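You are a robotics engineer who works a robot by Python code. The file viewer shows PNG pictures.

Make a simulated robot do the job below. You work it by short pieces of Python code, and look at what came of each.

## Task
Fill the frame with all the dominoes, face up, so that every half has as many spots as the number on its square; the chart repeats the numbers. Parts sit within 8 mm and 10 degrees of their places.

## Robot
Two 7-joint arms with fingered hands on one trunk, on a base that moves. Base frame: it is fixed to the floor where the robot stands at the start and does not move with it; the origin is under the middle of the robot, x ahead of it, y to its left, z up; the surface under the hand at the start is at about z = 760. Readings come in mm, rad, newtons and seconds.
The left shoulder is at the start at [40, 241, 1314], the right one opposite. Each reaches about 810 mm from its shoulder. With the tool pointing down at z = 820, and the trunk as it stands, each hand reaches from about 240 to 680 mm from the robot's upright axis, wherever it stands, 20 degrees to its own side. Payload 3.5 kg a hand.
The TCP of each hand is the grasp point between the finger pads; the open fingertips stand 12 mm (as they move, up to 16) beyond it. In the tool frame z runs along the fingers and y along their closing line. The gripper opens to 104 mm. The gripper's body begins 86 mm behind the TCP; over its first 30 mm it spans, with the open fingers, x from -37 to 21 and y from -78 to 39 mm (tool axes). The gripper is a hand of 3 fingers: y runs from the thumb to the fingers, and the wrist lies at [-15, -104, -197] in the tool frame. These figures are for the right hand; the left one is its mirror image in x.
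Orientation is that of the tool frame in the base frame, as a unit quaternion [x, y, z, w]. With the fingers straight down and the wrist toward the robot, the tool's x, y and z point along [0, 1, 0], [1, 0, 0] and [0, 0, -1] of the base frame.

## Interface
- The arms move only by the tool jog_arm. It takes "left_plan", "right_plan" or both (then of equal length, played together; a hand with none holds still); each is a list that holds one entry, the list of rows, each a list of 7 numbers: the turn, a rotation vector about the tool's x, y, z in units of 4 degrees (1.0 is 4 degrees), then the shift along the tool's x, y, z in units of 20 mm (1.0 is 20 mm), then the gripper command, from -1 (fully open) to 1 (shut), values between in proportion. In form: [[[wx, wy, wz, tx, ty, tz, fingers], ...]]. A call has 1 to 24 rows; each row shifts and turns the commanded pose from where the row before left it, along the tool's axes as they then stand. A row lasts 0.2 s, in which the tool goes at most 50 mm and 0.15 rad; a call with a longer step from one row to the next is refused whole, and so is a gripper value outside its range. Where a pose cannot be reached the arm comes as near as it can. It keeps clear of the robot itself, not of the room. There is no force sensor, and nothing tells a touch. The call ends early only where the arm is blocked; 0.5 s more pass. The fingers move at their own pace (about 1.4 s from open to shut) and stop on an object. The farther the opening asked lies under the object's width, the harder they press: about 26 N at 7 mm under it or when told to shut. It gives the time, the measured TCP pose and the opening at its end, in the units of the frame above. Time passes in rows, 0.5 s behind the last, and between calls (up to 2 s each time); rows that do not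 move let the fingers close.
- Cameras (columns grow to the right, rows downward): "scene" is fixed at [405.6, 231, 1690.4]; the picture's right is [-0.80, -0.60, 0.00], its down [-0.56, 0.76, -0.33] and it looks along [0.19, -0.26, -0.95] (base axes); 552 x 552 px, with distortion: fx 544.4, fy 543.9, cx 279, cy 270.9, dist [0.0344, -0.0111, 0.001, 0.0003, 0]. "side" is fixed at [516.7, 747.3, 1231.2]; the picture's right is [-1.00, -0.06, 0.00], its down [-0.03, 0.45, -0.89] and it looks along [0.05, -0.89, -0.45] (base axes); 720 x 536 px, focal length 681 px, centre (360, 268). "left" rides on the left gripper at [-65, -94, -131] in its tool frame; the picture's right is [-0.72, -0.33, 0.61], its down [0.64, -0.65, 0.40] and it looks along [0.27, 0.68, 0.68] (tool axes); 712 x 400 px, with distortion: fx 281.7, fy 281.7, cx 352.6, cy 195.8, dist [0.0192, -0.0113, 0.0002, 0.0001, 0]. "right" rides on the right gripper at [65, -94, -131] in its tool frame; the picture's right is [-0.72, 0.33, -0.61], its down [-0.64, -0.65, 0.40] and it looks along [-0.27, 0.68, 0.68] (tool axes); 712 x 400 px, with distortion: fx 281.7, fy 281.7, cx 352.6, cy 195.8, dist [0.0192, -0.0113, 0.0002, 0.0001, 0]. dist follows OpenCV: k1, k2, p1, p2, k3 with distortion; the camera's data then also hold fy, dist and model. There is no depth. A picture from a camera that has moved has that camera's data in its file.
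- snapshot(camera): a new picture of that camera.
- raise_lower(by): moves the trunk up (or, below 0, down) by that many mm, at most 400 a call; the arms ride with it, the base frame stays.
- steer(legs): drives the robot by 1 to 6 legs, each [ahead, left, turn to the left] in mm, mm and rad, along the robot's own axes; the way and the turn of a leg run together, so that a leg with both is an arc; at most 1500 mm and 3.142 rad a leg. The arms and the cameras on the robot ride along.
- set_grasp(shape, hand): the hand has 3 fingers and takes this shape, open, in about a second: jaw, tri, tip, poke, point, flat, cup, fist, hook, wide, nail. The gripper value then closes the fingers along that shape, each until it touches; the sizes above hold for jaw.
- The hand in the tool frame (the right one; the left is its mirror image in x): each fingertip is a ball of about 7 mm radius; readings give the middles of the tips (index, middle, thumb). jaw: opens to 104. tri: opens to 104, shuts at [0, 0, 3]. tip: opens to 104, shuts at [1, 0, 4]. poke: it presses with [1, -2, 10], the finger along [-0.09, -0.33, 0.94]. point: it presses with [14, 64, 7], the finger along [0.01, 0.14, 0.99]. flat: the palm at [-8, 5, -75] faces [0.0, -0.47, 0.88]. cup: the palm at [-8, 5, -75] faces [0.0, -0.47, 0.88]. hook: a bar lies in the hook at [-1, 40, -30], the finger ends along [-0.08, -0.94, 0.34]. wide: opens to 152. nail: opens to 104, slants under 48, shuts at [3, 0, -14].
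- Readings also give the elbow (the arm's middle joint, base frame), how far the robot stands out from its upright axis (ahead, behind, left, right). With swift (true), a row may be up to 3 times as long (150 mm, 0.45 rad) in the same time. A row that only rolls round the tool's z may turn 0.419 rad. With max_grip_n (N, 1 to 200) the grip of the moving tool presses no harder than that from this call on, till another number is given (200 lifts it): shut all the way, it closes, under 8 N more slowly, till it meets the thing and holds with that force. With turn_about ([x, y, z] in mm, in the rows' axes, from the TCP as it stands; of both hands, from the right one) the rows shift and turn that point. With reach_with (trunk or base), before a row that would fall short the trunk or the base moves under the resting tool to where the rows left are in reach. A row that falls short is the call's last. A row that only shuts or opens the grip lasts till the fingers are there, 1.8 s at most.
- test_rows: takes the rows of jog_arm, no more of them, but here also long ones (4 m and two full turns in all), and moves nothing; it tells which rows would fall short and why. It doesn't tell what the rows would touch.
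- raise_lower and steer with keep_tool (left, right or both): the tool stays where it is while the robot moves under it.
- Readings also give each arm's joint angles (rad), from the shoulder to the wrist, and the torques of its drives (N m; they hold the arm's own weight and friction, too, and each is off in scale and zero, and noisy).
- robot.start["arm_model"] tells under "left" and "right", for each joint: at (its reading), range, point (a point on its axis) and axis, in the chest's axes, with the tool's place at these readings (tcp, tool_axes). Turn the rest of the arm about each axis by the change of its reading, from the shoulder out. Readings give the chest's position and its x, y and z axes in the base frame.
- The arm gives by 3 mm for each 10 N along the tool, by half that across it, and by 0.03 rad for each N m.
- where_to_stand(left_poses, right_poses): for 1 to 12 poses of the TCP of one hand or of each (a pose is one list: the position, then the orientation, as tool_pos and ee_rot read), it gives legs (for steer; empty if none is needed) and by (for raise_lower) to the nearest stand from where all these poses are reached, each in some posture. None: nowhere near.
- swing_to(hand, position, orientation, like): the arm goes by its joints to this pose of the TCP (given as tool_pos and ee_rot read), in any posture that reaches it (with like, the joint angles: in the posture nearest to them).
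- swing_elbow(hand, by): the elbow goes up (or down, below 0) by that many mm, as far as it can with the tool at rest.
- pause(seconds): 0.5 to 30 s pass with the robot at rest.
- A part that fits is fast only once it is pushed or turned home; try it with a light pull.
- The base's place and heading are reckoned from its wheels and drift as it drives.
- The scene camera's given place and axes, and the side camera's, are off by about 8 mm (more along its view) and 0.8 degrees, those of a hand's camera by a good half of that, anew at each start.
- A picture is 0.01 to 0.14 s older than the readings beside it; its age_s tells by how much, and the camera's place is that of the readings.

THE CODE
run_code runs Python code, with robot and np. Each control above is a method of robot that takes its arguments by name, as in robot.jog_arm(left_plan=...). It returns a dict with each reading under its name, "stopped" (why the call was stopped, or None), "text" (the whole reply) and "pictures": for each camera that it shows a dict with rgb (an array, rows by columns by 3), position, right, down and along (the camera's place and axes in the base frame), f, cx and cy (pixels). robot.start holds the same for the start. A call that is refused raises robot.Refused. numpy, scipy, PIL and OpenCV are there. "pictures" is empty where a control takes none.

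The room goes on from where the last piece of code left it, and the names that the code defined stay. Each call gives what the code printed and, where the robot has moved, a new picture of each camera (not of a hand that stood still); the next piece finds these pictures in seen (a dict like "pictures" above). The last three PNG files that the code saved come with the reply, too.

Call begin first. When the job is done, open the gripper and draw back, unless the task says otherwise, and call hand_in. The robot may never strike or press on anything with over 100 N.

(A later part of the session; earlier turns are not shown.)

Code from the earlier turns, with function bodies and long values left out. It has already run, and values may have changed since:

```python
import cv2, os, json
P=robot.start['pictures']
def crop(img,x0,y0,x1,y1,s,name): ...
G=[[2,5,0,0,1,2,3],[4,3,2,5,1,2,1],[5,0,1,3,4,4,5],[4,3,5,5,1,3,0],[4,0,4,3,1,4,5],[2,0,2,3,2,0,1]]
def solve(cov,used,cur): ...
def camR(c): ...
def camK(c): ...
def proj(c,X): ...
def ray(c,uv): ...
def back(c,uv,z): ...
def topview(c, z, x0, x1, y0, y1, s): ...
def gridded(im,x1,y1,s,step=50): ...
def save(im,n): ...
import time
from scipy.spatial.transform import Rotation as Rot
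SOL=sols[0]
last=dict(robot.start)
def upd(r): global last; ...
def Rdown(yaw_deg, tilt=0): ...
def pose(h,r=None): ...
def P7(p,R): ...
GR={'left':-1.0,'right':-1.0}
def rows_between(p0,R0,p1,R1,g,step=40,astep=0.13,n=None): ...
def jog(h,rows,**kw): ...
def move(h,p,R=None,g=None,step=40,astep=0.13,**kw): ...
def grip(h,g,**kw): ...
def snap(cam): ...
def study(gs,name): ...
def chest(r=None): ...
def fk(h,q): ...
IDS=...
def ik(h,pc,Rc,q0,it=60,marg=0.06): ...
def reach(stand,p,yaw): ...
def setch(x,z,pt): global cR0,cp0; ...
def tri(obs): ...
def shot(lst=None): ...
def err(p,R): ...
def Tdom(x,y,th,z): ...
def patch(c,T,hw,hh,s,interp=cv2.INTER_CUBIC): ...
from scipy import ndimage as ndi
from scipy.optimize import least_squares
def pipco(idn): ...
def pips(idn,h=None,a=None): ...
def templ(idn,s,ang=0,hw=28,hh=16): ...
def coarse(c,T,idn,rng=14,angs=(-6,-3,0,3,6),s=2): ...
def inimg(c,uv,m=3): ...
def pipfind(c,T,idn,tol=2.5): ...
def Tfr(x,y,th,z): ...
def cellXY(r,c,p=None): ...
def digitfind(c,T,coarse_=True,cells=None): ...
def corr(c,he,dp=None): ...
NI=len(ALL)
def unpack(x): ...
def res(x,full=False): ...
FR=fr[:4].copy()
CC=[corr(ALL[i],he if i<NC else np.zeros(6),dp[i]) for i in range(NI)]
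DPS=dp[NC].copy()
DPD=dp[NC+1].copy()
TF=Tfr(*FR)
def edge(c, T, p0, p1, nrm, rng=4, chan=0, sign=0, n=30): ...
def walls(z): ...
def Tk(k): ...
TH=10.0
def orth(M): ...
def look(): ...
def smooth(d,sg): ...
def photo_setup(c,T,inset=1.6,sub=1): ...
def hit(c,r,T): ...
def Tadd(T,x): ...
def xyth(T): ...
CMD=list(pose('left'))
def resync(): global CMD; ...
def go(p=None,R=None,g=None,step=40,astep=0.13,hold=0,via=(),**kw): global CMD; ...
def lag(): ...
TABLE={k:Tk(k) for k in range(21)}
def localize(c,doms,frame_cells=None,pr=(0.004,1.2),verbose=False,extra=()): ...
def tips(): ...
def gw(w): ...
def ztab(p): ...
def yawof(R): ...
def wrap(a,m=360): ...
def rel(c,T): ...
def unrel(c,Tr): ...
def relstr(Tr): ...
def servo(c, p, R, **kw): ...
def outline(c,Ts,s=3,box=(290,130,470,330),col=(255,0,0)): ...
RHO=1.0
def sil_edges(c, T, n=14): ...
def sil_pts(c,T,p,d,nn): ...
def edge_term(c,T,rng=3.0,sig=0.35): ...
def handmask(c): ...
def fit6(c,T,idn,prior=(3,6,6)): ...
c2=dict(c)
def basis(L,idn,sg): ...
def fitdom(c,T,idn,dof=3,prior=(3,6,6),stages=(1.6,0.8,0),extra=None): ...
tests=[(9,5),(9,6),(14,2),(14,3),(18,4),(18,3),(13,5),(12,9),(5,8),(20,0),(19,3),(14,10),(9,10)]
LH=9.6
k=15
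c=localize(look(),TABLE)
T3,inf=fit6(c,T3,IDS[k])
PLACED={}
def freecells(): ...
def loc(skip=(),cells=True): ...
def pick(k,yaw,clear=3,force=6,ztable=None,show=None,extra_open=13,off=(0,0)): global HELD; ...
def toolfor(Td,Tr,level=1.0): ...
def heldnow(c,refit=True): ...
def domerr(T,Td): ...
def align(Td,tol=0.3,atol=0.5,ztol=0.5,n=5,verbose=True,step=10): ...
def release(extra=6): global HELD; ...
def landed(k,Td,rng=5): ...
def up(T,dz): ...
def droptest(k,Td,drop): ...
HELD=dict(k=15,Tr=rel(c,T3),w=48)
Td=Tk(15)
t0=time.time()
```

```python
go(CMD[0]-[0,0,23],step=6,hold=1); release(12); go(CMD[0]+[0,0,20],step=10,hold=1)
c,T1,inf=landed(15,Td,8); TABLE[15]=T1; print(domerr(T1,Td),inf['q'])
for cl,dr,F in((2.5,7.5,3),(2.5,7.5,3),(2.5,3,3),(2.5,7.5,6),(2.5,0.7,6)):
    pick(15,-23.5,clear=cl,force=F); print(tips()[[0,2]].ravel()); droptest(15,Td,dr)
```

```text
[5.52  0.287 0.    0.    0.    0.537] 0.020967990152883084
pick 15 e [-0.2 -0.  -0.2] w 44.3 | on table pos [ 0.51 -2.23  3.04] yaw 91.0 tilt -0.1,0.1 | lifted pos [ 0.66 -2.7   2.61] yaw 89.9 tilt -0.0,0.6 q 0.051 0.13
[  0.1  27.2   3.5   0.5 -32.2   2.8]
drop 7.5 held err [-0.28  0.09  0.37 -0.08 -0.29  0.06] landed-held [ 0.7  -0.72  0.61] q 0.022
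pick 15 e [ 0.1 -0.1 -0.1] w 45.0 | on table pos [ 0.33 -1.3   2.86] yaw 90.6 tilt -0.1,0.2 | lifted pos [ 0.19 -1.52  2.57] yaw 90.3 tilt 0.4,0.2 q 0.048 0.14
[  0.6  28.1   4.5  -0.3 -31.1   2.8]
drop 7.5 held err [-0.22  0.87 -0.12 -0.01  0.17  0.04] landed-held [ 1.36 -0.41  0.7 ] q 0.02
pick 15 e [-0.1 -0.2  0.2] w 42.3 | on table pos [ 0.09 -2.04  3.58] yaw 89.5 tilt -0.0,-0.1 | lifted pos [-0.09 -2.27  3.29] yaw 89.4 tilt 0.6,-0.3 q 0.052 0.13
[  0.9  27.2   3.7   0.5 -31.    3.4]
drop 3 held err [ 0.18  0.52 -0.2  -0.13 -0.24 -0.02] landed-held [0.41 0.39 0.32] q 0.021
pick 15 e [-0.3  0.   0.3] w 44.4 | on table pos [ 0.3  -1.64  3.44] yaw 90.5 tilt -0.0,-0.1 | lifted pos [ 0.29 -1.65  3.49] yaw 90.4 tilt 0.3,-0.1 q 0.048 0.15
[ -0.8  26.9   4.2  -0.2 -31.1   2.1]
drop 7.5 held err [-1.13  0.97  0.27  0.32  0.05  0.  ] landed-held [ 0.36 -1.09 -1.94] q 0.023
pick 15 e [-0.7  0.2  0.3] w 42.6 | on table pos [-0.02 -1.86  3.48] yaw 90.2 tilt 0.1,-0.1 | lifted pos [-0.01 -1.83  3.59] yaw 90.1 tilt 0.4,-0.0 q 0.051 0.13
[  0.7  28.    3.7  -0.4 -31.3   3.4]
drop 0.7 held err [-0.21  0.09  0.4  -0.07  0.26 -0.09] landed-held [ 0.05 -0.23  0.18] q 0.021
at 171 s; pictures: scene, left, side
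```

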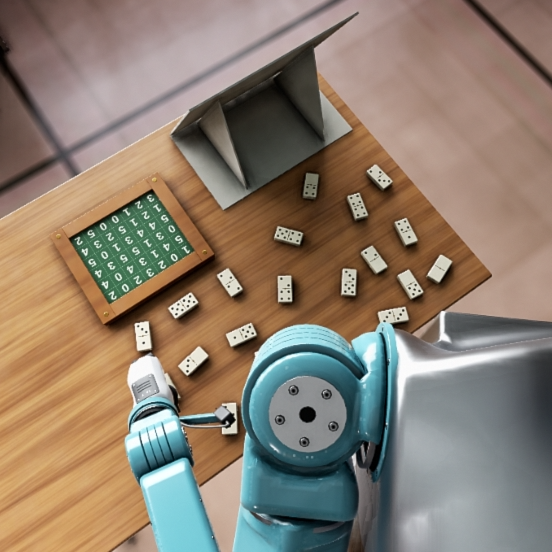

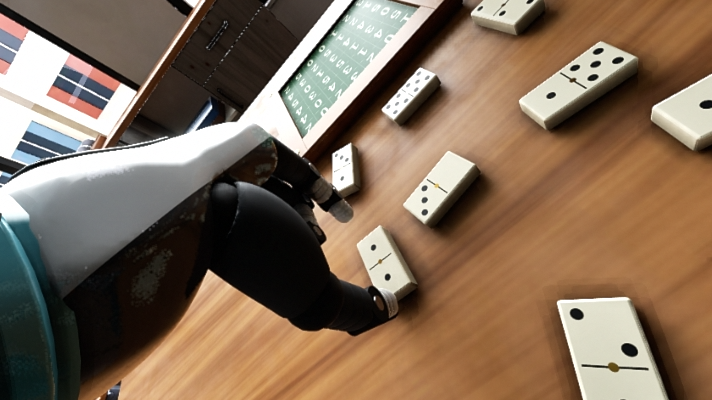

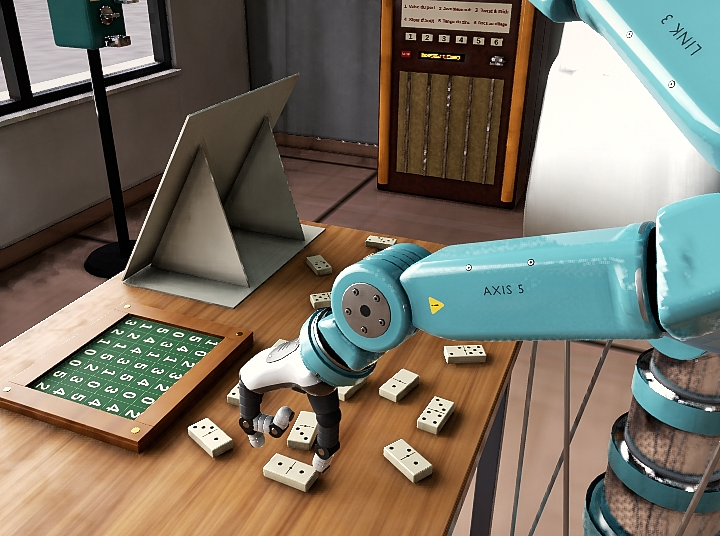

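```python
go((640,260,800),Rdown(-20),hold=1); b=CMD[0].copy(); R=CMD[1]; c0=loc(); 
seq=[(0,0,0)]*3+[(0.4*i,0,0) for i in(1,2,3,4,5,6,5,4,3,2,1,0)]+[(0,0.4*i,0) for i in(1,2,3,4,5,6,5,4,3,2,1,0)]+[(0,0,-1.0*i) for i in(1,2,3,4,3,2,1,0)]
for d in seq:
    go(b+d,hold=1); c=loc(); print(np.round(d,1),(c['tp']-c0['tp']-d).round(2),np.degrees(Rot.from_matrix(c['tR']@c0['tR'].T).as_rotvec()).round(2),last['left_elbow'],last['chest position'])
```

```text
[0 0 0] [ 0.27 -0.04 -0.15] [ 0.   -0.03 -0.04] [308.1, 415.2, 1101.2] [198.3, 69.8, 1247.0]
[0 0 0] [ 0.17 -0.01 -0.17] [ 0.   -0.01 -0.03] [308.1, 415.2, 1101.2] [198.2, 69.9, 1247.0]
[0 0 0] [ 0.16  0.02 -0.18] [ 0.   -0.01 -0.03] [308.1, 415.2, 1101.2] [198.2, 69.8, 1247.0]
[0.4 0.  0. ] [-0.23  0.   -0.17] [ 0.   -0.01 -0.03] [308.1, 415.2, 1101.2] [198.2, 69.8, 1247.0]
[0.8 0.  0. ] [-0.62  0.01 -0.16] [ 0.01 -0.01 -0.03] [308.1, 415.2, 1101.2] [198.2, 69.8, 1247.0]
[1.2 0.  0. ] [-1.02 -0.01 -0.16] [ 0.   -0.02 -0.03] [308.1, 415.2, 1101.2] [198.2, 69.8, 1247.0]
[1.6 0.  0. ] [-0.07 -0.05 -0.25] [ 0.02  0.02 -0.01] [307.9, 414.9, 1101.4] [198.3, 69.9, 1247.0]
[2. 0. 0.] [-0.43 -0.2  -0.18] [-0.   -0.02 -0.02] [307.9, 414.9, 1101.4] [198.2, 69.8, 1247.0]
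[2.4 0.  0. ] [-0.06  0.23 -0.09] [ 0.03  0.   -0.03] [307.9, 414.9, 1101.4] [198.2, 69.9, 1247.0]
[2. 0. 0.] [ 0.45  0.41 -0.16] [ 0.01 -0.01 -0.04] [307.9, 414.9, 1101.4] [198.2, 69.9, 1247.0]
[1.6 0.  0. ] [ 0.82  0.36 -0.1 ] [ 0.02 -0.01 -0.03] [307.9, 414.9, 1101.4] [198.2, 69.8, 1247.0]
[1.2 0.  0. ] [-0.12  0.41 -1.05] [ 0.01 -0.04 -0.03] [307.4, 413.9, 1100.5] [198.2, 69.8, 1247.0]
[0.8 0.  0. ] [ 0.15  0.63 -1.14] [ 0.02 -0.03 -0.02] [307.4, 413.9, 1100.5] [198.2, 69.9, 1247.0]
[0.4 0.  0. ] [ 0.58  0.61 -1.11] [ 0.03 -0.02 -0.02] [307.4, 413.9, 1100.5] [198.2, 69.8, 1247.0]
[0. 0. 0.] [ 0.21 -0.15  0.02] [ 0.03 -0.02 -0.04] [305.4, 417.0, 1102.2] [198.2, 69.8, 1247.0]
[0.  0.4 0. ] [ 0.59  0.05 -0.71] [-0.01 -0.05 -0.03] [307.2, 416.2, 1102.8] [198.2, 69.8, 1247.0]
[0.  0.8 0. ] [-0.03  0.42 -0.55] [ 0.01 -0.04 -0.03] [306.6, 413.6, 1105.2] [198.2, 69.8, 1247.0]
[0.  1.2 0. ] [ 0.78  0.77 -0.63] [ 0.01 -0.   -0.02] [307.3, 417.1, 1105.4] [198.3, 69.9, 1247.0]
[0.  1.6 0. ] [ 0.77  0.31 -0.58] [ 0.02  0.   -0.03] [307.3, 417.1, 1105.4] [198.2, 69.8, 1247.0]
[0. 2. 0.] [ 0.25  0.66 -0.51] [ 0.02 -0.   -0.05] [308.0, 415.3, 1104.8] [198.2, 69.9, 1247.0]
[0.  2.4 0. ] [ 0.14  0.35 -0.58] [ 0.02 -0.01 -0.03] [308.0, 415.3, 1104.8] [198.2, 69.8, 1247.0]
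[0. 2. 0.] [ 0.15  0.73 -0.58] [ 0.01 -0.01 -0.02] [308.0, 415.3, 1104.8] [198.2, 69.8, 1247.0]
[0.  1.6 0. ] [ 0.17  1.1  -0.54] [ 0.02 -0.01 -0.02] [308.0, 415.3, 1104.8] [198.2, 69.8, 1247.0]
[0.  1.2 0. ] [ 0.76  0.75 -0.6 ] [ 0.02  0.01 -0.02] [307.2, 414.9, 1104.8] [198.3, 69.8, 1247.0]
[0.  0.8 0. ] [ 0.07  0.59 -0.55] [ 0.   -0.03 -0.03] [306.1, 415.3, 1103.3] [198.2, 69.8, 1247.0]
[0.  0.4 0. ] [ 0.31  0.09 -0.62] [ 0.01 -0.   -0.  ] [305.1, 415.0, 1104.8] [198.2, 69.8, 1247.0]
[0. 0. 0.] [ 0.55  0.34 -0.48] [ 0.01 -0.03 -0.02] [305.1, 415.0, 1104.8] [198.2, 69.8, 1247.0]
[ 0.  0. -1.] [-0.18 -0.18 -0.36] [ 0.02  0.01 -0.04] [303.2, 415.3, 1102.1] [198.2, 69.8, 1247.0]
[ 0.  0. -2.] [-0.3  -0.17 -0.46] [ 0.01 -0.01 -0.02] [303.2, 415.3, 1102.1] [198.2, 69.8, 1247.0]
[ 0.  0. -3.] [-0.3  -0.21 -0.62] [ 0.   -0.01 -0.03] [308.2, 410.4, 1100.9] [198.2, 69.8, 1247.0]
[ 0.  0. -4.] [-0.32 -0.29 -0.66] [-0.    0.   -0.03] [303.9, 414.0, 1101.1] [198.2, 69.9, 1247.0]
[ 0.  0. -3.] [-0.22 -0.42 -0.26] [ 0.01 -0.01 -0.04] [308.0, 412.8, 1104.0] [198.2, 69.8, 1247.0]
[ 0.  0. -2.] [-0.27 -0.33 -0.11] [ 0.03 -0.01 -0.02] [304.8, 414.5, 1101.4] [198.2, 69.8, 1247.0]
[ 0.  0. -1.] [0.21 0.61 0.34] [ 0.01 -0.03 -0.03] [306.0, 418.4, 1104.6] [198.2, 69.8, 1247.0]
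[ 0.  0. -0.] [ 0.29  0.59 -0.79] [ 0.   -0.02 -0.02] [305.2, 416.5, 1102.4] [198.2, 69.8, 1247.0]
at 190 s; pictures: scene, left, side
```

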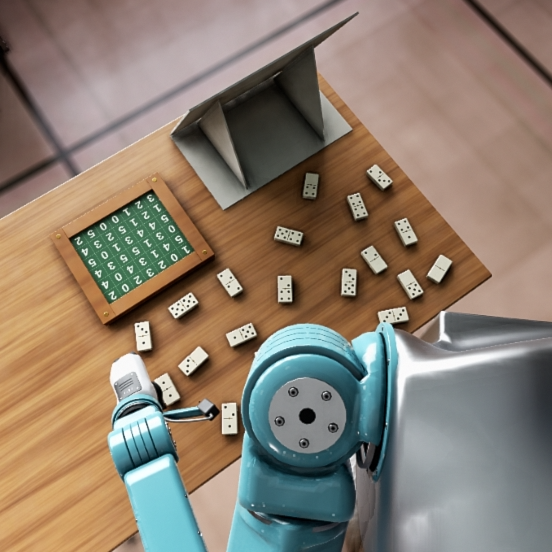

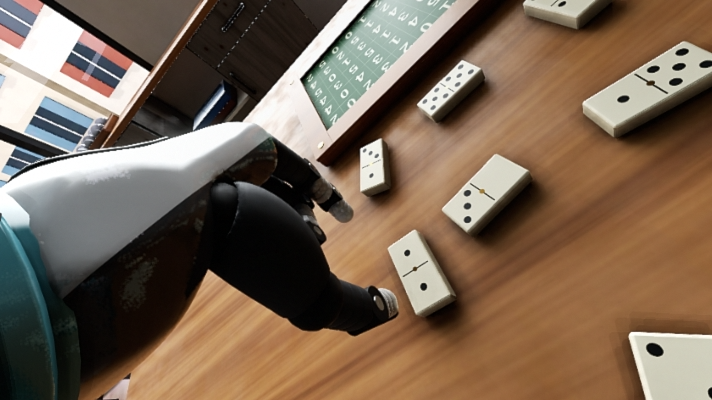

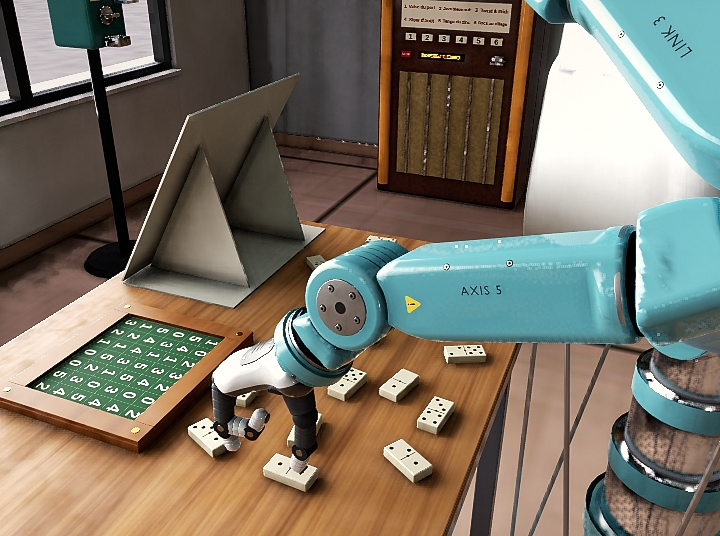

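```python
TGT={}; NAME={}
for i,(a,b) in enumerate(SOL):
    key=(G[a[0]][a[1]],G[b[0]][b[1]])
    k=[j for j in range(21) if sorted(IDS[j])==sorted(key)][0]
    if IDS[k]!=key: a,b=b,a
    d=cellXY(*b)-cellXY(*a); TGT[k]=dict(cells=(a,b),ang=np.degrees(np.arctan2(d[1],d[0])),name=chr(65+i),vert=a[1]==b[1]); NAME[chr(65+i)]=k
FY=FR[2]
for k in TABLE: 
    if k!=15: TABLE[k]=Tk(k)
for n,k in NAME.items():
    t=TGT[k]; th=xyth(TABLE[k])[2]; D=wrap(FY-90+t['ang']-th)
    print(n,k,IDS[k],'V' if t['vert'] else 'H',xyth(TABLE[k]).round(),'turn',round(D),'double' if IDS[k][0]==IDS[k][1] else '','pick yaw for -20:',round(wrap(FY-D+60)-60),' for -110:',round(wrap(FY-90-D+60)-60))
# brass nails
def nailfind(c,X0,tol=3):
    T=(X0,TF[1]); 
    if not inimg(c,proj(c,X0),14): return None
    s=6; im=patch(c,T,10,10,s).astype(np.float32); u=(np.arange(20*s)+.5)/s-10; U,V=np.meshgrid(u,-u); d=np.hypot(U,V)
    bg=np.median(im[(d>6.5)&(d<8.5)],0); df=np.linalg.norm(im-bg,axis=2); lv=np.percentile(df[d<3],50)
    if lv<25: return None
    w=np.clip((df/lv-0.3)/0.3,0,1)*(d<6.5); a=w.sum()/s/s; q=np.array([(w*U).sum(),(w*V).sum()])/w.sum()
    if not 38<a<75 or np.hypot(*q)>tol: return None
    return proj(c,X0+TF[1]@[q[0],q[1],0]),a
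NAILS=[]
for sx,sy in((-1,1),(1,1),(1,-1),(-1,-1)):
    X=TF[0]+TF[1]@[sx*99,sy*87,5.8]
    for it in range(2):
        ob=[(CC[i],nailfind(CC[i],X)) for i in range(NI-1)]; ob=[(c,o[0]) for c,o in ob if o]
        X=tri(ob)
    print(TF[1].T@(X-TF[0]),len(ob),[round(float(np.linalg.norm(proj(c,X)-uv)),2) for c,uv in ob]); NAILS.append(TF[1].T@(X-TF[0]))
```

```text
A 3 (2, 5) H [ 432.   38. -173.] turn 63  pick yaw for -20: -83  for -110: -173
B 0 (0, 0) H [ 358. -193.   90.] turn 160 double pick yaw for -20: -180  for -110: 90
C 15 (1, 1) V [616. 251. 157.] turn 4 double pick yaw for -20: -23  for -110: -113
D 18 (2, 2) V [644.  44. 160.] turn 0 double pick yaw for -20: -20  for -110: -110
E 20 (3, 1) V [706. 206. 136.] turn 24  pick yaw for -20: -44  for -110: -134
F 16 (5, 4) V [ 611.  -88. -160.] turn 141  pick yaw for -20: -160  for -110: 110
G 11 (2, 3) H [ 541. -284.  165.] turn -95  pick yaw for -20: 75  for -110: -15
H 7 (3, 5) V [474. -78. 121.] turn -140  pick yaw for -20: -239  for -110: 31
I 9 (1, 0) H [ 512.  106. -124.] turn -166  pick yaw for -20: -214  for -110: 56
J 4 (4, 1) V [ 443. -218.  147.] turn 13  pick yaw for -20: -33  for -110: -123
K 6 (4, 3) V [ 473.  157. -116.] turn -84  pick yaw for -20: 64  for -110: -26
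L 2 (0, 5) V [ 385. -138.  154.] turn -174  pick yaw for -20: -206  for -110: 64
M 10 (4, 4) V [ 542. -210.  143.] turn 17 double pick yaw for -20: -37  for -110: -127
N 14 (3, 0) V [ 610.  190. -100.] turn -99  pick yaw for -20: 80  for -110: -10
O 19 (5, 5) H [ 684.  125. -108.] turn -2 double pick yaw for -20: -18  for -110: -108
P 12 (2, 4) V [558.  -2. 127.] turn -146  pick yaw for -20: -233  for -110: 37
Q 1 (3, 3) V [ 378.  -72. -133.] turn -66 double pick yaw for -20: 47  for -110: -43
R 8 (2, 1) V [504. 228. 129.] turn -148  pick yaw for -20: -231  for -110: 39
S 17 (0, 4) V [ 636. -195.  117.] turn -137  pick yaw for -20: 117  for -110: 27
T 13 (1, 5) V [ 571.  107. -119.] turn 100  pick yaw for -20: -119  for -110: -209
U 5 (2, 0) H [ 460. -139.  158.] turn 92  pick yaw for -20: -112  for -110: -202
[-99.128  87.008   5.271] 5 [0.24, 0.15, 0.3, 0.13, 0.5]
[99.191 87.318  4.581] 5 [0.1, 0.3, 0.2, 1.07, 0.44]
[ 98.905 -87.029   5.445] 5 [1.06, 0.15, 0.57, 0.16, 0.45]
[-99.064 -86.809   5.338] 6 [0.83, 0.37, 0.4, 0.51, 0.66, 0.25]
at 190 s; pictures: none, as the robot has not moved
```

```python
ZTR=825.
def boxdist(T,p):
    l=T[1].T@(np.r_[p[:2],T[0][2]]-T[0]); return np.hypot(max(abs(l[0])-24,0),max(abs(l[1])-12,0))
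def clearance(k,yaw,T=None,extra_open=13):
    T=T or TABLE[k]; w=48 if abs(wrap(yaw-xyth(T)[2],180))<45 else 24; d=np.array([np.cos(np.radians(yaw)),np.sin(np.radians(yaw)),0])
    o=[boxdist(T2,T[0]+d*s*((w+extra_open)/2+7.5+e)-1.5*d*0)-7.5 for j,T2 in TABLE.items() if j!=k for s in(-1,1) for e in(0,3)]
    return min(o+[99])
def path(p,yaw,p0=None,y0=None,z=ZTR):
    p0=CMD[0] if p0 is None else p0; y0=wrap(yawof(CMD[1])+60)-60 if y0 is None else y0
    a=np.r_[p0[:2],max(z,p0[2])]; b=np.r_[p[:2],max(z,p[2])]; n=max(1,int(np.ceil(abs(yaw-y0)/60)))
    w=[(a,Rdown(y0),20)] if a[2]>p0[2]+1 else []
    w+=[(a+(b-a)*i/n,Rdown(y0+(yaw-y0)*i/n),40) for i in range(1,n+1)]
    if b[2]>p[2]+0.5: w.append((np.array(p,float),Rdown(yaw),20))
    return w
def testpath(w,verbose=False):
    p0,R0=CMD; rows=[]
    for p1,R1,*_ in w: rows+=rows_between(p0,R0,p1,R1,GR['left'],n=1); p0,R0=p1,R1
    t=robot.test_rows(left_plan=[rows])['text']; ok='every row is in reach' in t
    if verbose and not ok: print(t)
    return ok
def travel(p,yaw,g=None,R=None,z=ZTR):
    w=path(np.array(p,float),yaw,z=z)
    if not testpath(w,True): raise RuntimeError('not in reach')
    if g is not None and abs(g-GR['left'])>0.01 and len(w)>1 and w[0][2]==20:
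        go(w[0][0],w[0][1],step=20); w=w[1:]
    return go(w[-1][0],R or w[-1][1],g=g,via=w[:-1],step=w[-1][2],hold=1)
def options(k):
    T=TABLE[k]; th=xyth(T)[2]; out=[]
    for n in range(4):
        y=wrap(th+90*n+60)-60
        if y>90 or y<-200: continue
        out.append((round(y,1),'ends' if n%2==0 else 'sides',round(float(clearance(k,y)),1),testpath(path(np.r_[T[0][:2],774],y))))
    return sorted(out)
def needyaw(k,py=None):
    D=wrap(FY-90+TGT[k]['ang']-xyth(TABLE[k])[2]); return wrap((FY if py is None else py)-D+60)-60
ORDER='ABFGIHCDEMNOJKLUPQRST'
for n in ORDER: k=NAME[n]; print(n,IDS[k],xyth(TABLE[k]).round(),'need',round(needyaw(k)),[(float(a),b,c,d) for a,b,c,d in options(k)])
```

```text
A (2, 5) [ 432.   38. -173.] need -83 [(-172.7, 'ends', 42.5, True), (-82.7, 'sides', 58.2, False), (7.3, 'ends', 42.5, False)]
B (0, 0) [ 358. -193.   90.] need -180 [(-179.5, 'sides', 29.0, True), (-89.5, 'ends', 5.3, False), (0.5, 'sides', 29.0, False)]
F (5, 4) [ 611.  -88. -160.] need -160 [(-160.5, 'ends', 65.3, True), (-70.5, 'sides', 40.9, True), (19.5, 'ends', 65.3, True)]
G (2, 3) [ 541. -284.  165.] need 75 [(-195.0, 'ends', 48.1, False), (-105.0, 'sides', 15.5, True), (-15.0, 'ends', 48.1, True), (75.0, 'sides', 15.5, False)]
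I (1, 0) [ 512.  106. -124.] need -214 [(-123.6, 'ends', 28.7, True), (-33.6, 'sides', 5.6, False), (56.4, 'ends', 28.7, False)]
H (3, 5) [474. -78. 121.] need -239 [(-149.3, 'sides', 19.6, True), (-59.3, 'ends', 17.5, True), (30.7, 'sides', 19.6, False)]
C (1, 1) [616. 251. 157.] need -23 [(-113.4, 'sides', 1.7, True), (-23.4, 'ends', 25.8, True), (66.6, 'sides', 1.7, True)]
D (2, 2) [644.  44. 160.] need -20 [(-199.8, 'ends', 34.3, True), (-109.8, 'sides', 28.2, True), (-19.8, 'ends', 34.3, True), (70.2, 'sides', 28.2, False)]
E (3, 1) [706. 206. 136.] need -44 [(-134.1, 'sides', 27.1, True), (-44.1, 'ends', 30.1, True), (45.9, 'sides', 27.1, True)]
M (4, 4) [ 542. -210.  143.] need -37 [(-127.1, 'sides', 26.3, True), (-37.1, 'ends', 32.4, True), (52.9, 'sides', 26.3, False)]
N (3, 0) [ 610.  190. -100.] need 80 [(-190.2, 'sides', 37.9, True), (-100.2, 'ends', -0.7, True), (-10.2, 'sides', 37.9, True), (79.8, 'ends', -0.7, False)]
O (5, 5) [ 684.  125. -108.] need -18 [(-197.6, 'sides', 42.0, True), (-107.6, 'ends', 17.4, True), (-17.6, 'sides', 42.0, True), (72.4, 'ends', 17.4, True)]
J (4, 1) [ 443. -218.  147.] need -33 [(-122.7, 'sides', 31.2, True), (-32.7, 'ends', 29.9, True), (57.3, 'sides', 31.2, False)]
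K (4, 3) [ 473.  157. -116.] need 64 [(-116.0, 'ends', 12.3, True), (-26.0, 'sides', 12.2, False), (64.0, 'ends', 12.3, False)]
L (0, 5) [ 385. -138.  154.] need -206 [(-116.1, 'sides', -1.8, True), (-26.1, 'ends', 11.1, False), (63.9, 'sides', -1.8, False)]
U (2, 0) [ 460. -139.  158.] need -112 [(-112.1, 'sides', 1.3, True), (-22.1, 'ends', 9.8, False), (67.9, 'sides', 1.3, False)]
P (2, 4) [558.  -2. 127.] need -233 [(-143.4, 'sides', 36.8, True), (-53.4, 'ends', 39.5, True), (36.6, 'sides', 36.8, False)]
Q (3, 3) [ 378.  -72. -133.] need 47 [(-133.3, 'ends', 16.0, True), (-43.3, 'sides', 28.4, False), (46.7, 'ends', 16.0, False)]
R (2, 1) [504. 228. 129.] need -231 [(-141.2, 'sides', 20.1, True), (-51.2, 'ends', 34.6, False), (38.8, 'sides', 20.1, False)]
S (0, 4) [ 636. -195.  117.] need 117 [(-152.6, 'sides', 34.8, True), (-62.6, 'ends', 48.9, True), (27.4, 'sides', 34.8, True)]
T (1, 5) [ 571.  107. -119.] need -119 [(-119.5, 'ends', 17.8, True), (-29.5, 'sides', 3.4, True), (60.5, 'ends', 17.8, False)]
at 190 s; pictures: scene, side
```

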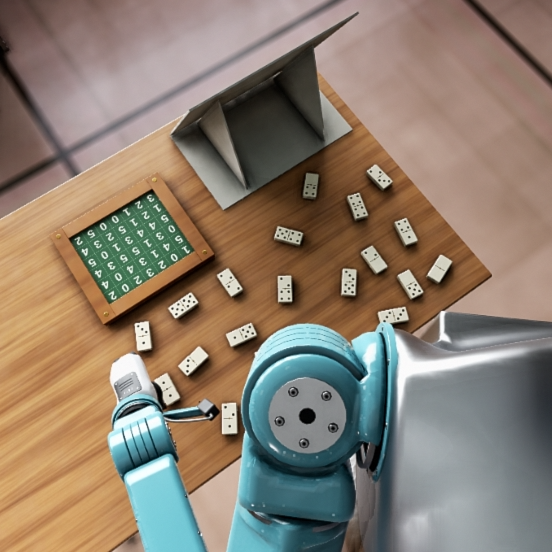

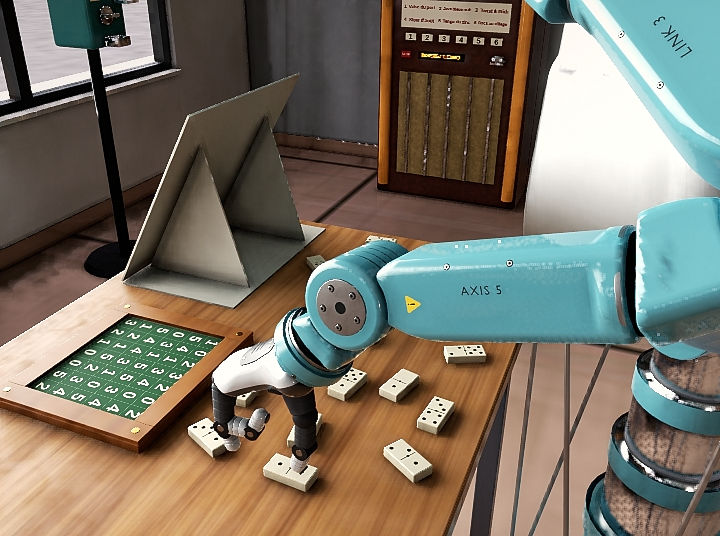

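```python
from scipy.spatial import ConvexHull
SP=[tri([(corr(P['scene'],np.zeros(6),DPS),a),(corr(P['side'],np.zeros(6),DPD),b)]) for a,b in[((187,110),(188,115)),((358,12),(299,73)),((171,136),(123,282)),((223,209),(235,307)),((352,129),(325,227))]]
SP.append(SP[2]+SP[4]-SP[3]); SP=np.array(SP); print(SP.round())
SH=ConvexHull(SP)
_w=np.random.RandomState(0).dirichlet([0.6]*3,600); SPTS=np.vstack([_w@SP[s] for s in SH.simplices]+[SP])
HS=np.array([(0,40,0,12),(0,55,-45,22),(0,35,-90,30),(0,-20,-110,45),(5,-60,-150,48),(15,-104,-197,58),(-65,-94,-131,27),(-45,-110,-165,25),(0,-45,-30,20)],float)
def standgap(p,R):
    X=np.array(p)+R.apply(HS[:,:3]); d=np.linalg.norm(X[:,None]-SPTS[None],axis=2).min(1)
    ins=(X@SH.equations[:,:3].T+SH.equations[:,3]).max(1)<0
    return float((np.where(ins,-d,d)-HS[:,3]).min())
def pathgap(w):
    p0,R0=CMD; g=999
    for p1,R1,*_ in w:
        rv=(R0.inv()*R1).as_rotvec()
        for t in np.linspace(0,1,6): g=min(g,standgap(p0+(p1-p0)*t,R0*Rot.from_rotvec(rv*t)))
        p0,R0=p1,R1
    return g
def travel(p,yaw,g=None,R=None,z=ZTR,mingap=15):
    w=path(np.array(p,float),yaw,z=z)
    if pathgap(w)<mingap: raise RuntimeError(f'too near the chart {pathgap(w):.0f}')
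    if not testpath(w,True): raise RuntimeError('not in reach')
    if g is not None and abs(g-GR['left'])>0.01 and len(w)>1 and w[0][2]==20:
        go(w[0][0],w[0][1],step=20); w=w[1:]
    return go(w[-1][0],w[-1][1] if R is None else R,g=g,via=w[:-1],step=w[-1][2],hold=1)
for rc in[(0.5,6),(2.5,6),(4.5,6)]:
    p=TF[0]+TF[1]@cellXY(*rc)+[0,0,14]; print(rc,p.round(),standgap(p,Rdown(FY)),standgap(p+[0,0,40],Rdown(FY)))
def fetch(k,yaw,**kw):
    T=TABLE[k]; w=48 if abs(wrap(yaw-xyth(T)[2],180))<45 else 24
    assert clearance(k,yaw)>4, 'neighbour too near'
    travel(np.r_[T[0][:2],T[0][2]+0.6+2.5+18],yaw,g=gw(w+13))
    kw.setdefault('clear',2.5); kw.setdefault('force',5)
    return pick(k,yaw,**kw)
def setdown(xy,yaw):
    k=HELD['k']; Tr=HELD['Tr']; R=Rdown(yaw); zt=ztab(xy)
    p=np.r_[xy,zt+TH+0.8]-R.apply(Tr[0]); Td=(np.r_[xy,zt+TH],Tdom(0,0,xyth((p,R.as_matrix()@Tr[1]))[2],0)[1])
    travel(p+[0,0,10],yaw); c=loc(); servo(c,p,R,step=6,hold=1); release(8); go(CMD[0]+[0,0,20],step=10,hold=1)
    c,T1,inf=landed(k,Td,6); TABLE[k]=T1; print('set down',k,xyth(T1).round(1),'q',round(inf['q'],3),'n',c['n'],'elbow',last['left_elbow']); return c
k=NAME['A']; fetch(k,-172.7); print(last['left_elbow'])
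```

```text
[[ 779.  -73. 1026.]
 [ 678. -358. 1024.]
 [ 918. -127.  762.]
 [ 739.  -62.  764.]
 [ 640. -342.  766.]
 [ 818. -407.  764.]]
(0.5, 6) [848.   5. 787.] 23.53698361092279 28.747225259325823
(2.5, 6) [802.  21. 787.] 53.91056313702086 54.354601408863246
(4.5, 6) [755.  38. 787.] 68.6703268502787 68.68010615731991
pick 3 e [ 0.6  0.5 -0.6] w 43.6 | on table pos [-0.15 -1.56  3.52] yaw -89.7 tilt 0.2,0.3 | lifted pos [-0.42 -2.01  2.95] yaw -89.9 tilt 0.2,0.9 q 0.053 0.26
[527.0, 317.2, 1005.3]
at 200 s; pictures: scene, left, side
```

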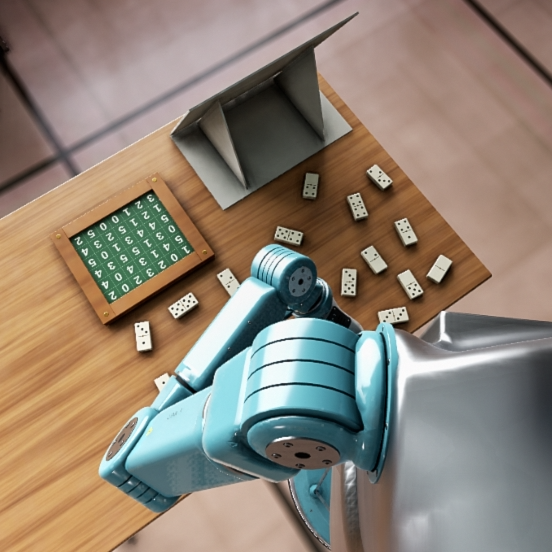

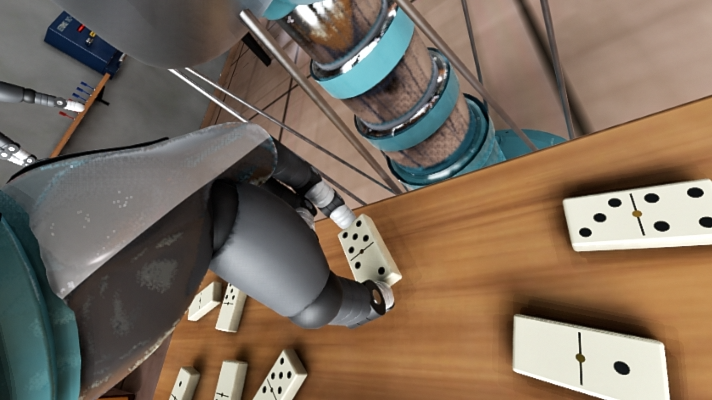

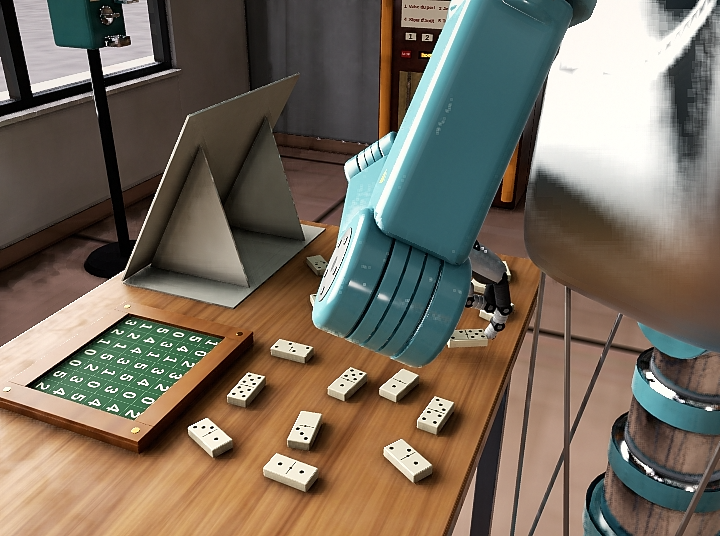

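```python
c=setdown((700,300),-109.6); print(needyaw(k))
c=fetch(k,needyaw(k)); print(tips()); save(outline(c,[unrel(c,HELD['Tr'])],5),'a.png')
```

```text
set down 3 [ 700.2  299.5 -109.7] q 0.028 n 17 elbow [492.9, 415.9, 1081.8]
-19.681962772967154
pick 3 e [-0.2  0.2  0.7] w 18.9 | on table pos [-0.5  -1.73  2.41] yaw 179.5 tilt -0.1,0.3 | lifted pos [-0.45 -1.57  2.7 ] yaw 179.4 tilt -0.0,0.1 q 0.074 0.14
[[ -1.6  16.2   5.5]
 [  8.7  -2.1 -56.9]
 [  0.1 -19.1   2.9]]
at 218 s; pictures: scene, left, side, a.png
```

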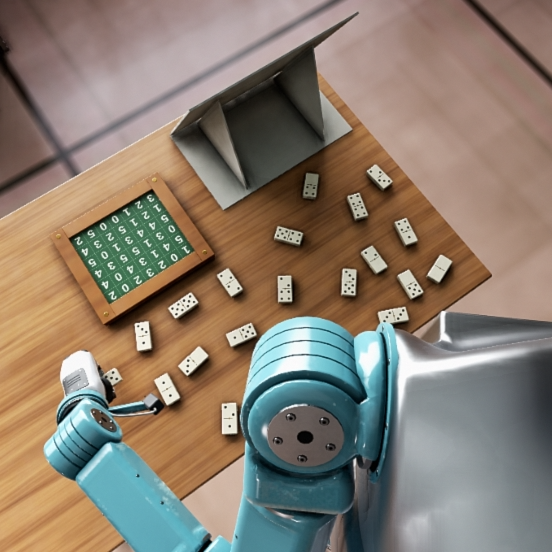

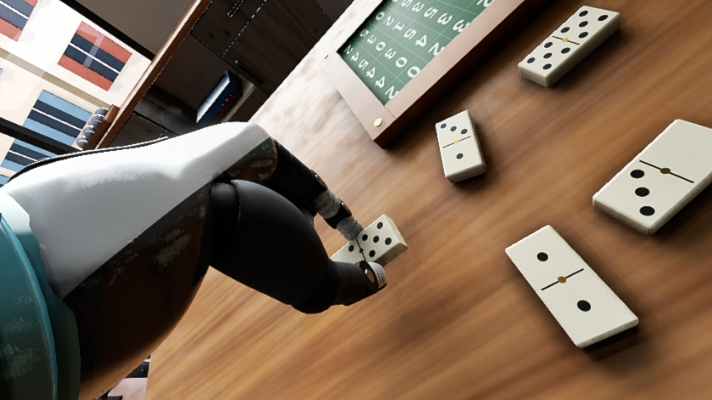

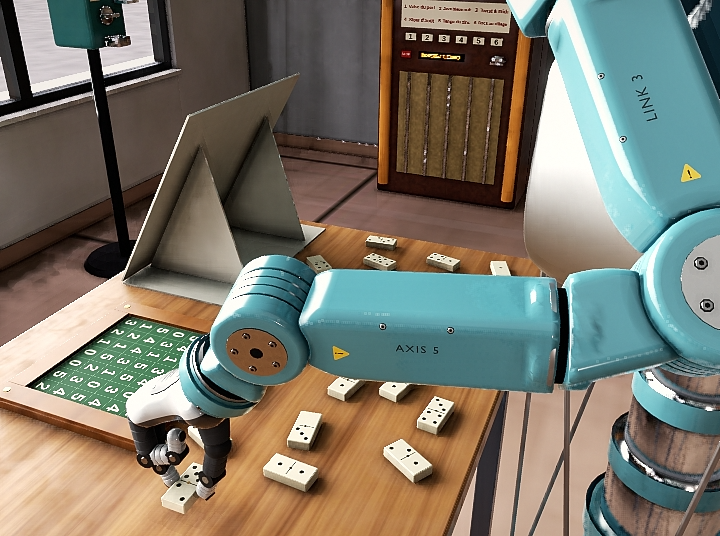

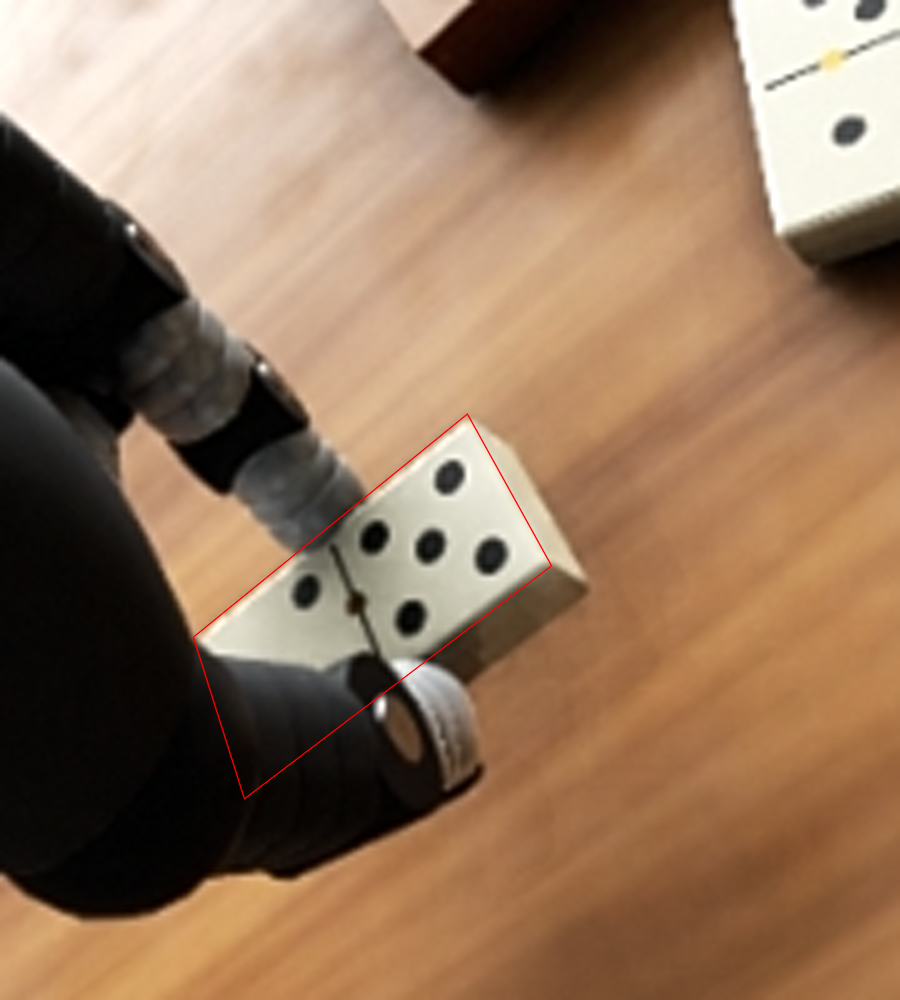

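```python
WL,WR,WF,WN=-86.65,86.5,74.3,-73.9
_hm=handmask
def handmask(c):
    m=_hm(c); d=(c['rgb'].max(2)<62).astype(np.uint8); d=cv2.morphologyEx(d,cv2.MORPH_OPEN,cv2.getStructuringElement(cv2.MORPH_ELLIPSE,(13,13)))
    lab,n=ndi.label(d); keep=lab[250,280]
    if keep: 
        big=(lab==keep); big[:,400:]=False
        m=m|(cv2.dilate(big.astype(np.uint8),np.ones((5,5),np.uint8))>0)
    return m
def fxy(T):
    p=TF[1].T@(T[0]-TF[0]); M=TF[1].T@T[1]; return np.array([p[0],p[1],np.degrees(np.arctan2(M[1,0],M[0,0])),p[2]])
def fT(X,Y,ang,z=TH): return TF[0]+TF[1]@[X,Y,z],TF[1]@Rot.from_euler('z',ang,degrees=True).as_matrix()
_b=np.r_[[(u,s*12,0) for u in np.linspace(-24,24,49) for s in(-1,1)],[(s*24,v,0) for v in np.linspace(-12,12,25) for s in(-1,1)]]
def rim(T): return ((T[0]+_b@T[1].T)-TF[0])@TF[1]
def owner(rc):
    for j,t in TGT.items():
        if rc in t['cells']: return j
def neigh(k,d):
    out=set()
    for r,c in TGT[k]['cells']:
        j=owner((r+d[0],c+d[1]))
        if j!=k: out.add(j)
    return out     # None = wall
def half(k): return (12,24) if TGT[k]['vert'] else (24,12)
def limits(k):
    hx,hy=half(k); r0=min(a[0] for a in TGT[k]['cells']); c0=min(a[1] for a in TGT[k]['cells'])
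    X=WL+24.2*c0+hx; Y=WF-24.2*r0-hy
    for it in range(2):
        L=[]
        for d,ax,sg,wall in(((0,-1),0,1,WL),((0,1),0,-1,WR),((-1,0),1,-1,WF),((1,0),1,1,WN)):
            v=[]
            for j in neigh(k,d):
                if j is None: v.append(wall)
                elif j in PLACED:
                    q=rim(PLACED[j]); m=abs(q[:,1-ax]-(Y,X)[ax])<(hy,hx)[ax]; v.append(sg*(sg*q[m,ax]).max())
            L.append(sg*max(sg*a for a in v) if v else None)
        X=L[0]+hx+0.3; Y=L[2]-hy-0.3
    return L   # left,right,far,near
def ferr(T,X,Y,ang,z):
    f=fxy(T); n=TF[1].T@T[1][:,2]; return np.array([f[0]-X,f[1]-Y,f[3]-z,wrap(f[2]-ang),np.degrees(n[0]),np.degrees(n[1])])
def floc():
    c=look(); c=localize(c,dict(PLACED),freecells(),pr=(0.004,2.0)); c['mask']=handmask(c)
    if c['n']<6: print('few frame features',c['n'])
    return c
def falign(X,Y,ang,z,tol=0.45,ztol=0.7,n=6,step=6,verbose=True,zfree=False):
    Td=fT(X,Y,ang,z)
    for it in range(n+1):
        c=floc(); T,inf=heldnow(c); e=ferr(T,X,Y,ang,z)
        if verbose: print('   ',e.round(2),c['n'],round(c['rms'],2))
        if (abs(e[:2]).max()<tol and (abs(e[2])<ztol or zfree) and abs(e[3])<0.5) or it==n: break
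        p,R=toolfor(Td,rel(c,T)); 
        if zfree: p[2]=c['tp'][2]
        d=p-c['tp']; gain=1 if np.linalg.norm(d)>1.6 else 0.75
        servo(c,c['tp']+gain*d,R,hold=1,step=step)
    return c,T,e
def tipdrop():
    t=tips(); return 0.5*(10.6+t[0][2]+6.3)-HELD['Tr'][0][2]   # fingertip bottom below the domino's top
def plan_insert(k,gap=1.4):
    hx,hy=half(k); l,r,f,n=limits(k)
    sx=99 if r is None else r-l-2*hx; sy=99 if n is None else f-n-2*hy
    under=TH if any(j in PLACED for j in neigh(k,(-1,0))|neigh(k,(1,0))) else 5.0
    return dict(X0=l+hx,Y0=f-hy,gx=min(gap,sx/2),gy=min(gap,sy/2),sx=sx,sy=sy,ztop=under+0.2+tipdrop(),ang=TGT[k]['ang'],under=under)
def hover(k,**kw):
    pl=plan_insert(k,**kw)
    if IDS[k][0]==IDS[k][1]:
        y=yawof(toolfor(fT(0,0,pl['ang']),HELD['Tr'])[1])
        if abs(wrap(y-FY))>100: TGT[k]['ang']=pl['ang']=wrap(pl['ang']+180); TGT[k]['cells']=TGT[k]['cells'][::-1]
    print(TGT[k]['name'],{a:round(float(b),2) for a,b in pl.items()})
    zh=(2*TH if PLACED else TH+5)+2.0; X=pl['X0']+pl['gx']; Y=pl['Y0']-pl['gy']
    p,R=toolfor(fT(X,Y,pl['ang'],zh+6),HELD['Tr']); assert abs(wrap(yawof(R)-FY))<10
    travel(p,yawof(R),R=R)
    c=floc(); T,inf=fit6(c,unrel(c,HELD['Tr']),IDS[k],prior=(0.5,2,2)); Tr=rel(c,T)
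    print('   in hand',relstr(Tr),'q',round(inf['q'],3),'frame offset',c['dp'][3:].round(1))
    if np.linalg.norm(Tr[0]-HELD['Tr'][0])>1.5: raise RuntimeError('moved in hand')
    c,T,e=falign(X,Y,pl['ang'],zh); return pl,c,T
def descend(k,pl,c,T):
    X=pl['X0']+pl['gx']; Y=pl['Y0']-pl['gy']
    go(CMD[0]-[0,0,fxy(T)[3]-pl['ztop']],step=3,hold=1)
    c=floc(); T,inf=heldnow(c); e=ferr(T,X,Y,pl['ang'],pl['ztop']); print('   down',e.round(2),'shift in hand',(rel(c,T)[0]-HELD['Tr'][0]).round(2)); return c,T,e
def frameview(c,s=4,z=TH,draw=True):
    im=patch(c,(TF[0]+[0,0,z],TF[1]),105,92,s).copy()
    if draw:
        for k,T in PLACED.items():
            q=((T[0]+np.array([[-24,-12,0],[24,-12,0],[24,12,0],[-24,12,0.]])@T[1].T)-TF[0])@TF[1]
            cv2.polylines(im,[np.round(np.c_[(q[:,0]+105)*s-.5,(92-q[:,1])*s-.5]*16).astype(np.int32)],True,(255,0,0),1,cv2.LINE_AA,4)
    return im
pl,c,T=hover(k); c,T,e=descend(k,pl,c,T); save(outline(c,[T],5),'a.png')
```

```text
A {'X0': -62.65, 'Y0': 62.3, 'gx': 1.4, 'gy': 1.4, 'sx': 99.0, 'sy': 99.0, 'ztop': 13.7, 'ang': 0.0, 'under': 5.0}
   in hand pos [-0.52 -1.49  3.02] yaw 179.4 tilt 0.1,0.3 q 0.073 frame offset [-0.2 -0.5 -0.7]
    [ 0.06 -0.51  8.41  0.3   0.07 -0.11] 20 0.15
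    [-1.12 -1.03 -0.8  -0.2   0.08 -0.13] 17 0.14
    [ 0.62 -0.68  1.2  -0.21 -0.28 -0.01] 19 0.16
    [-0.35  0.16  0.34  0.26  0.01 -0.11] 16 0.13
   down [-1.02 -1.08  0.9   0.26  0.06 -0.24] shift in hand [-0.19 -0.15  0.  ]
at 223 s; pictures: scene, left, side, a.png
```

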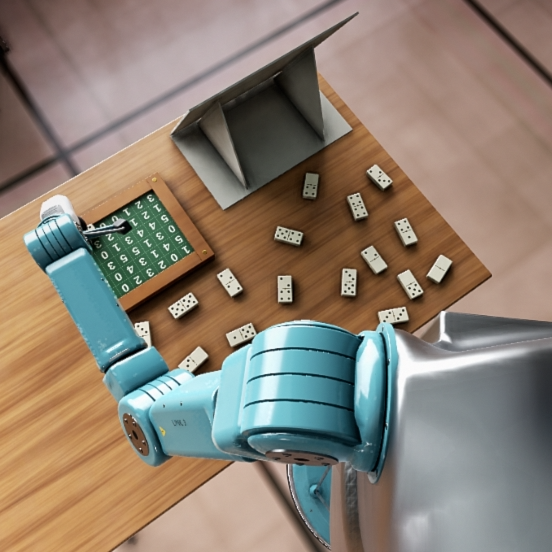

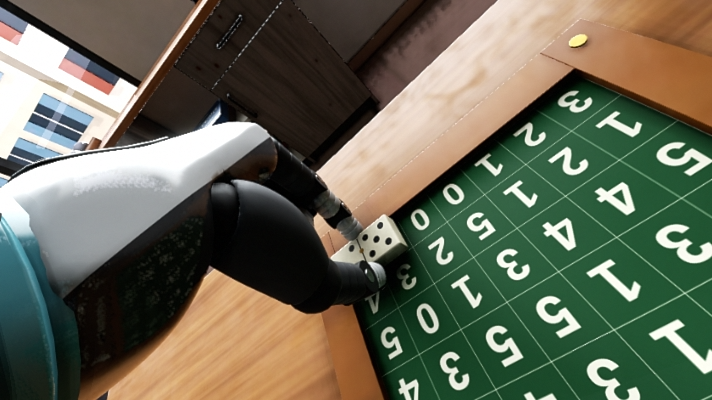

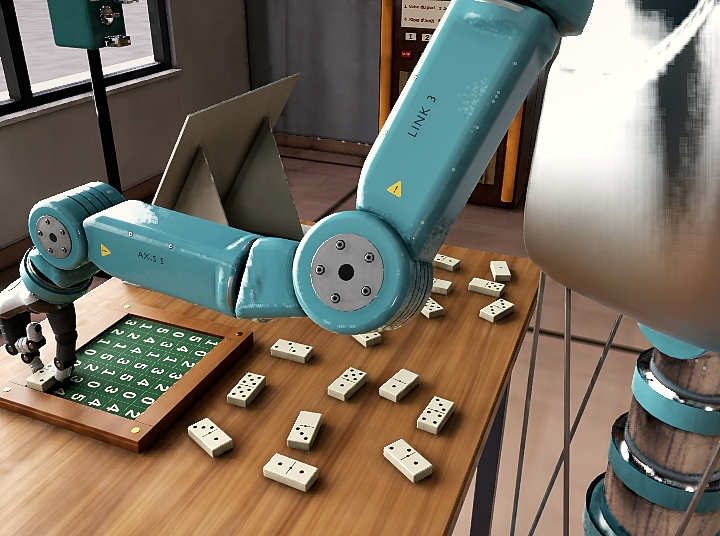

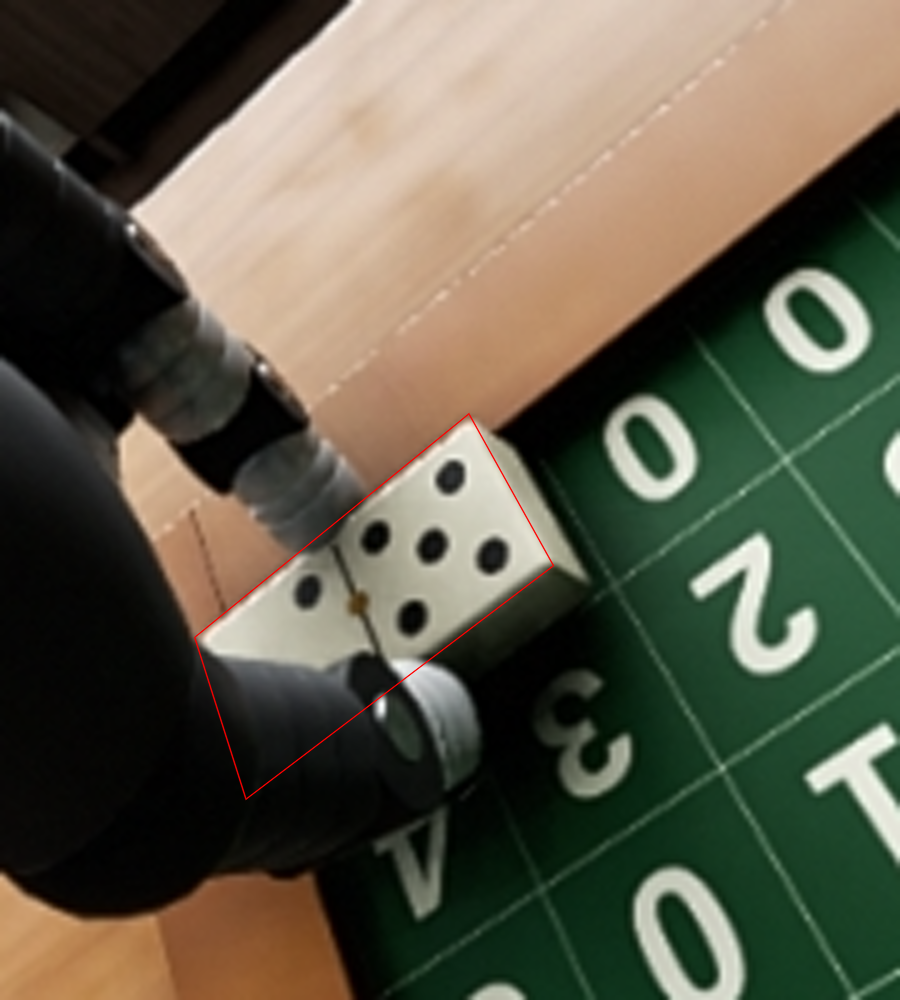

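```python
def gaps(k):
    l,r,f,n=limits(k); q=rim(PLACED[k]); hx,hy=half(k); F=fxy(PLACED[k])
    return dict(left=round(F[0]-hx-l,2),far=round(f-F[1]-hy,2),ang=round(wrap(F[2]-TGT[k]['ang']),2),X=round(F[0],1),Y=round(F[1],1))
def measure(k,Td,rng=4):
    c=look(); c=localize(c,{j:T for j,T in PLACED.items() if j!=k},freecells(),pr=(0.004,2.0)); c['mask']=handmask(c)
    T1,inf=fitdom(c,Td,IDS[k],stages=(2.2,1.6,0.8,0)); T6,i6=fit6(c,T1,IDS[k],prior=(4,10,10)); d=domerr(T6,T1)
    PLACED[k]=T1; print('  landed',TGT[k]['name'],{a:float(b) for a,b in gaps(k).items()},'q',round(inf['q'],3),'cov',round(inf['cov'],2),'6dof dz,tilt',d[2:5].round(1),'n',c['n'],round(c['rms'],2)); return c
def letgo(k,T,extra=6):
    f=fxy(T); release(extra); go(CMD[0]+[0,0,14],step=7)
    go(CMD[0]+[0,0,12]+TF[1]@[-22,5,0],g=gw(70),hold=1)
    return measure(k,fT(f[0],f[1],f[2]))
c,T,e=falign(pl['X0']+1.2,pl['Y0']-1.2,pl['ang'],pl['ztop'],tol=0.6,n=3)
c=letgo(k,T); save(frameview(c),'a.png')
```

```text
[-0.81 -1.27  0.88  0.25  0.06 -0.22] 16 0.14
    [ 0.48  0.24  0.88  0.17 -0.05  0.37] 16 0.14
    [ 0.34  0.17  0.61 -0.33  0.24 -0.34] 17 0.16
  landed A {'left': 0.8, 'far': 1.09, 'ang': -1.34, 'X': -61.9, 'Y': 61.2} q 0.03 cov 0.97 6dof dz,tilt [ 1.3  0.3 -0.5] n 18 0.16
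at 228 s; pictures: scene, left, side, a.png
```

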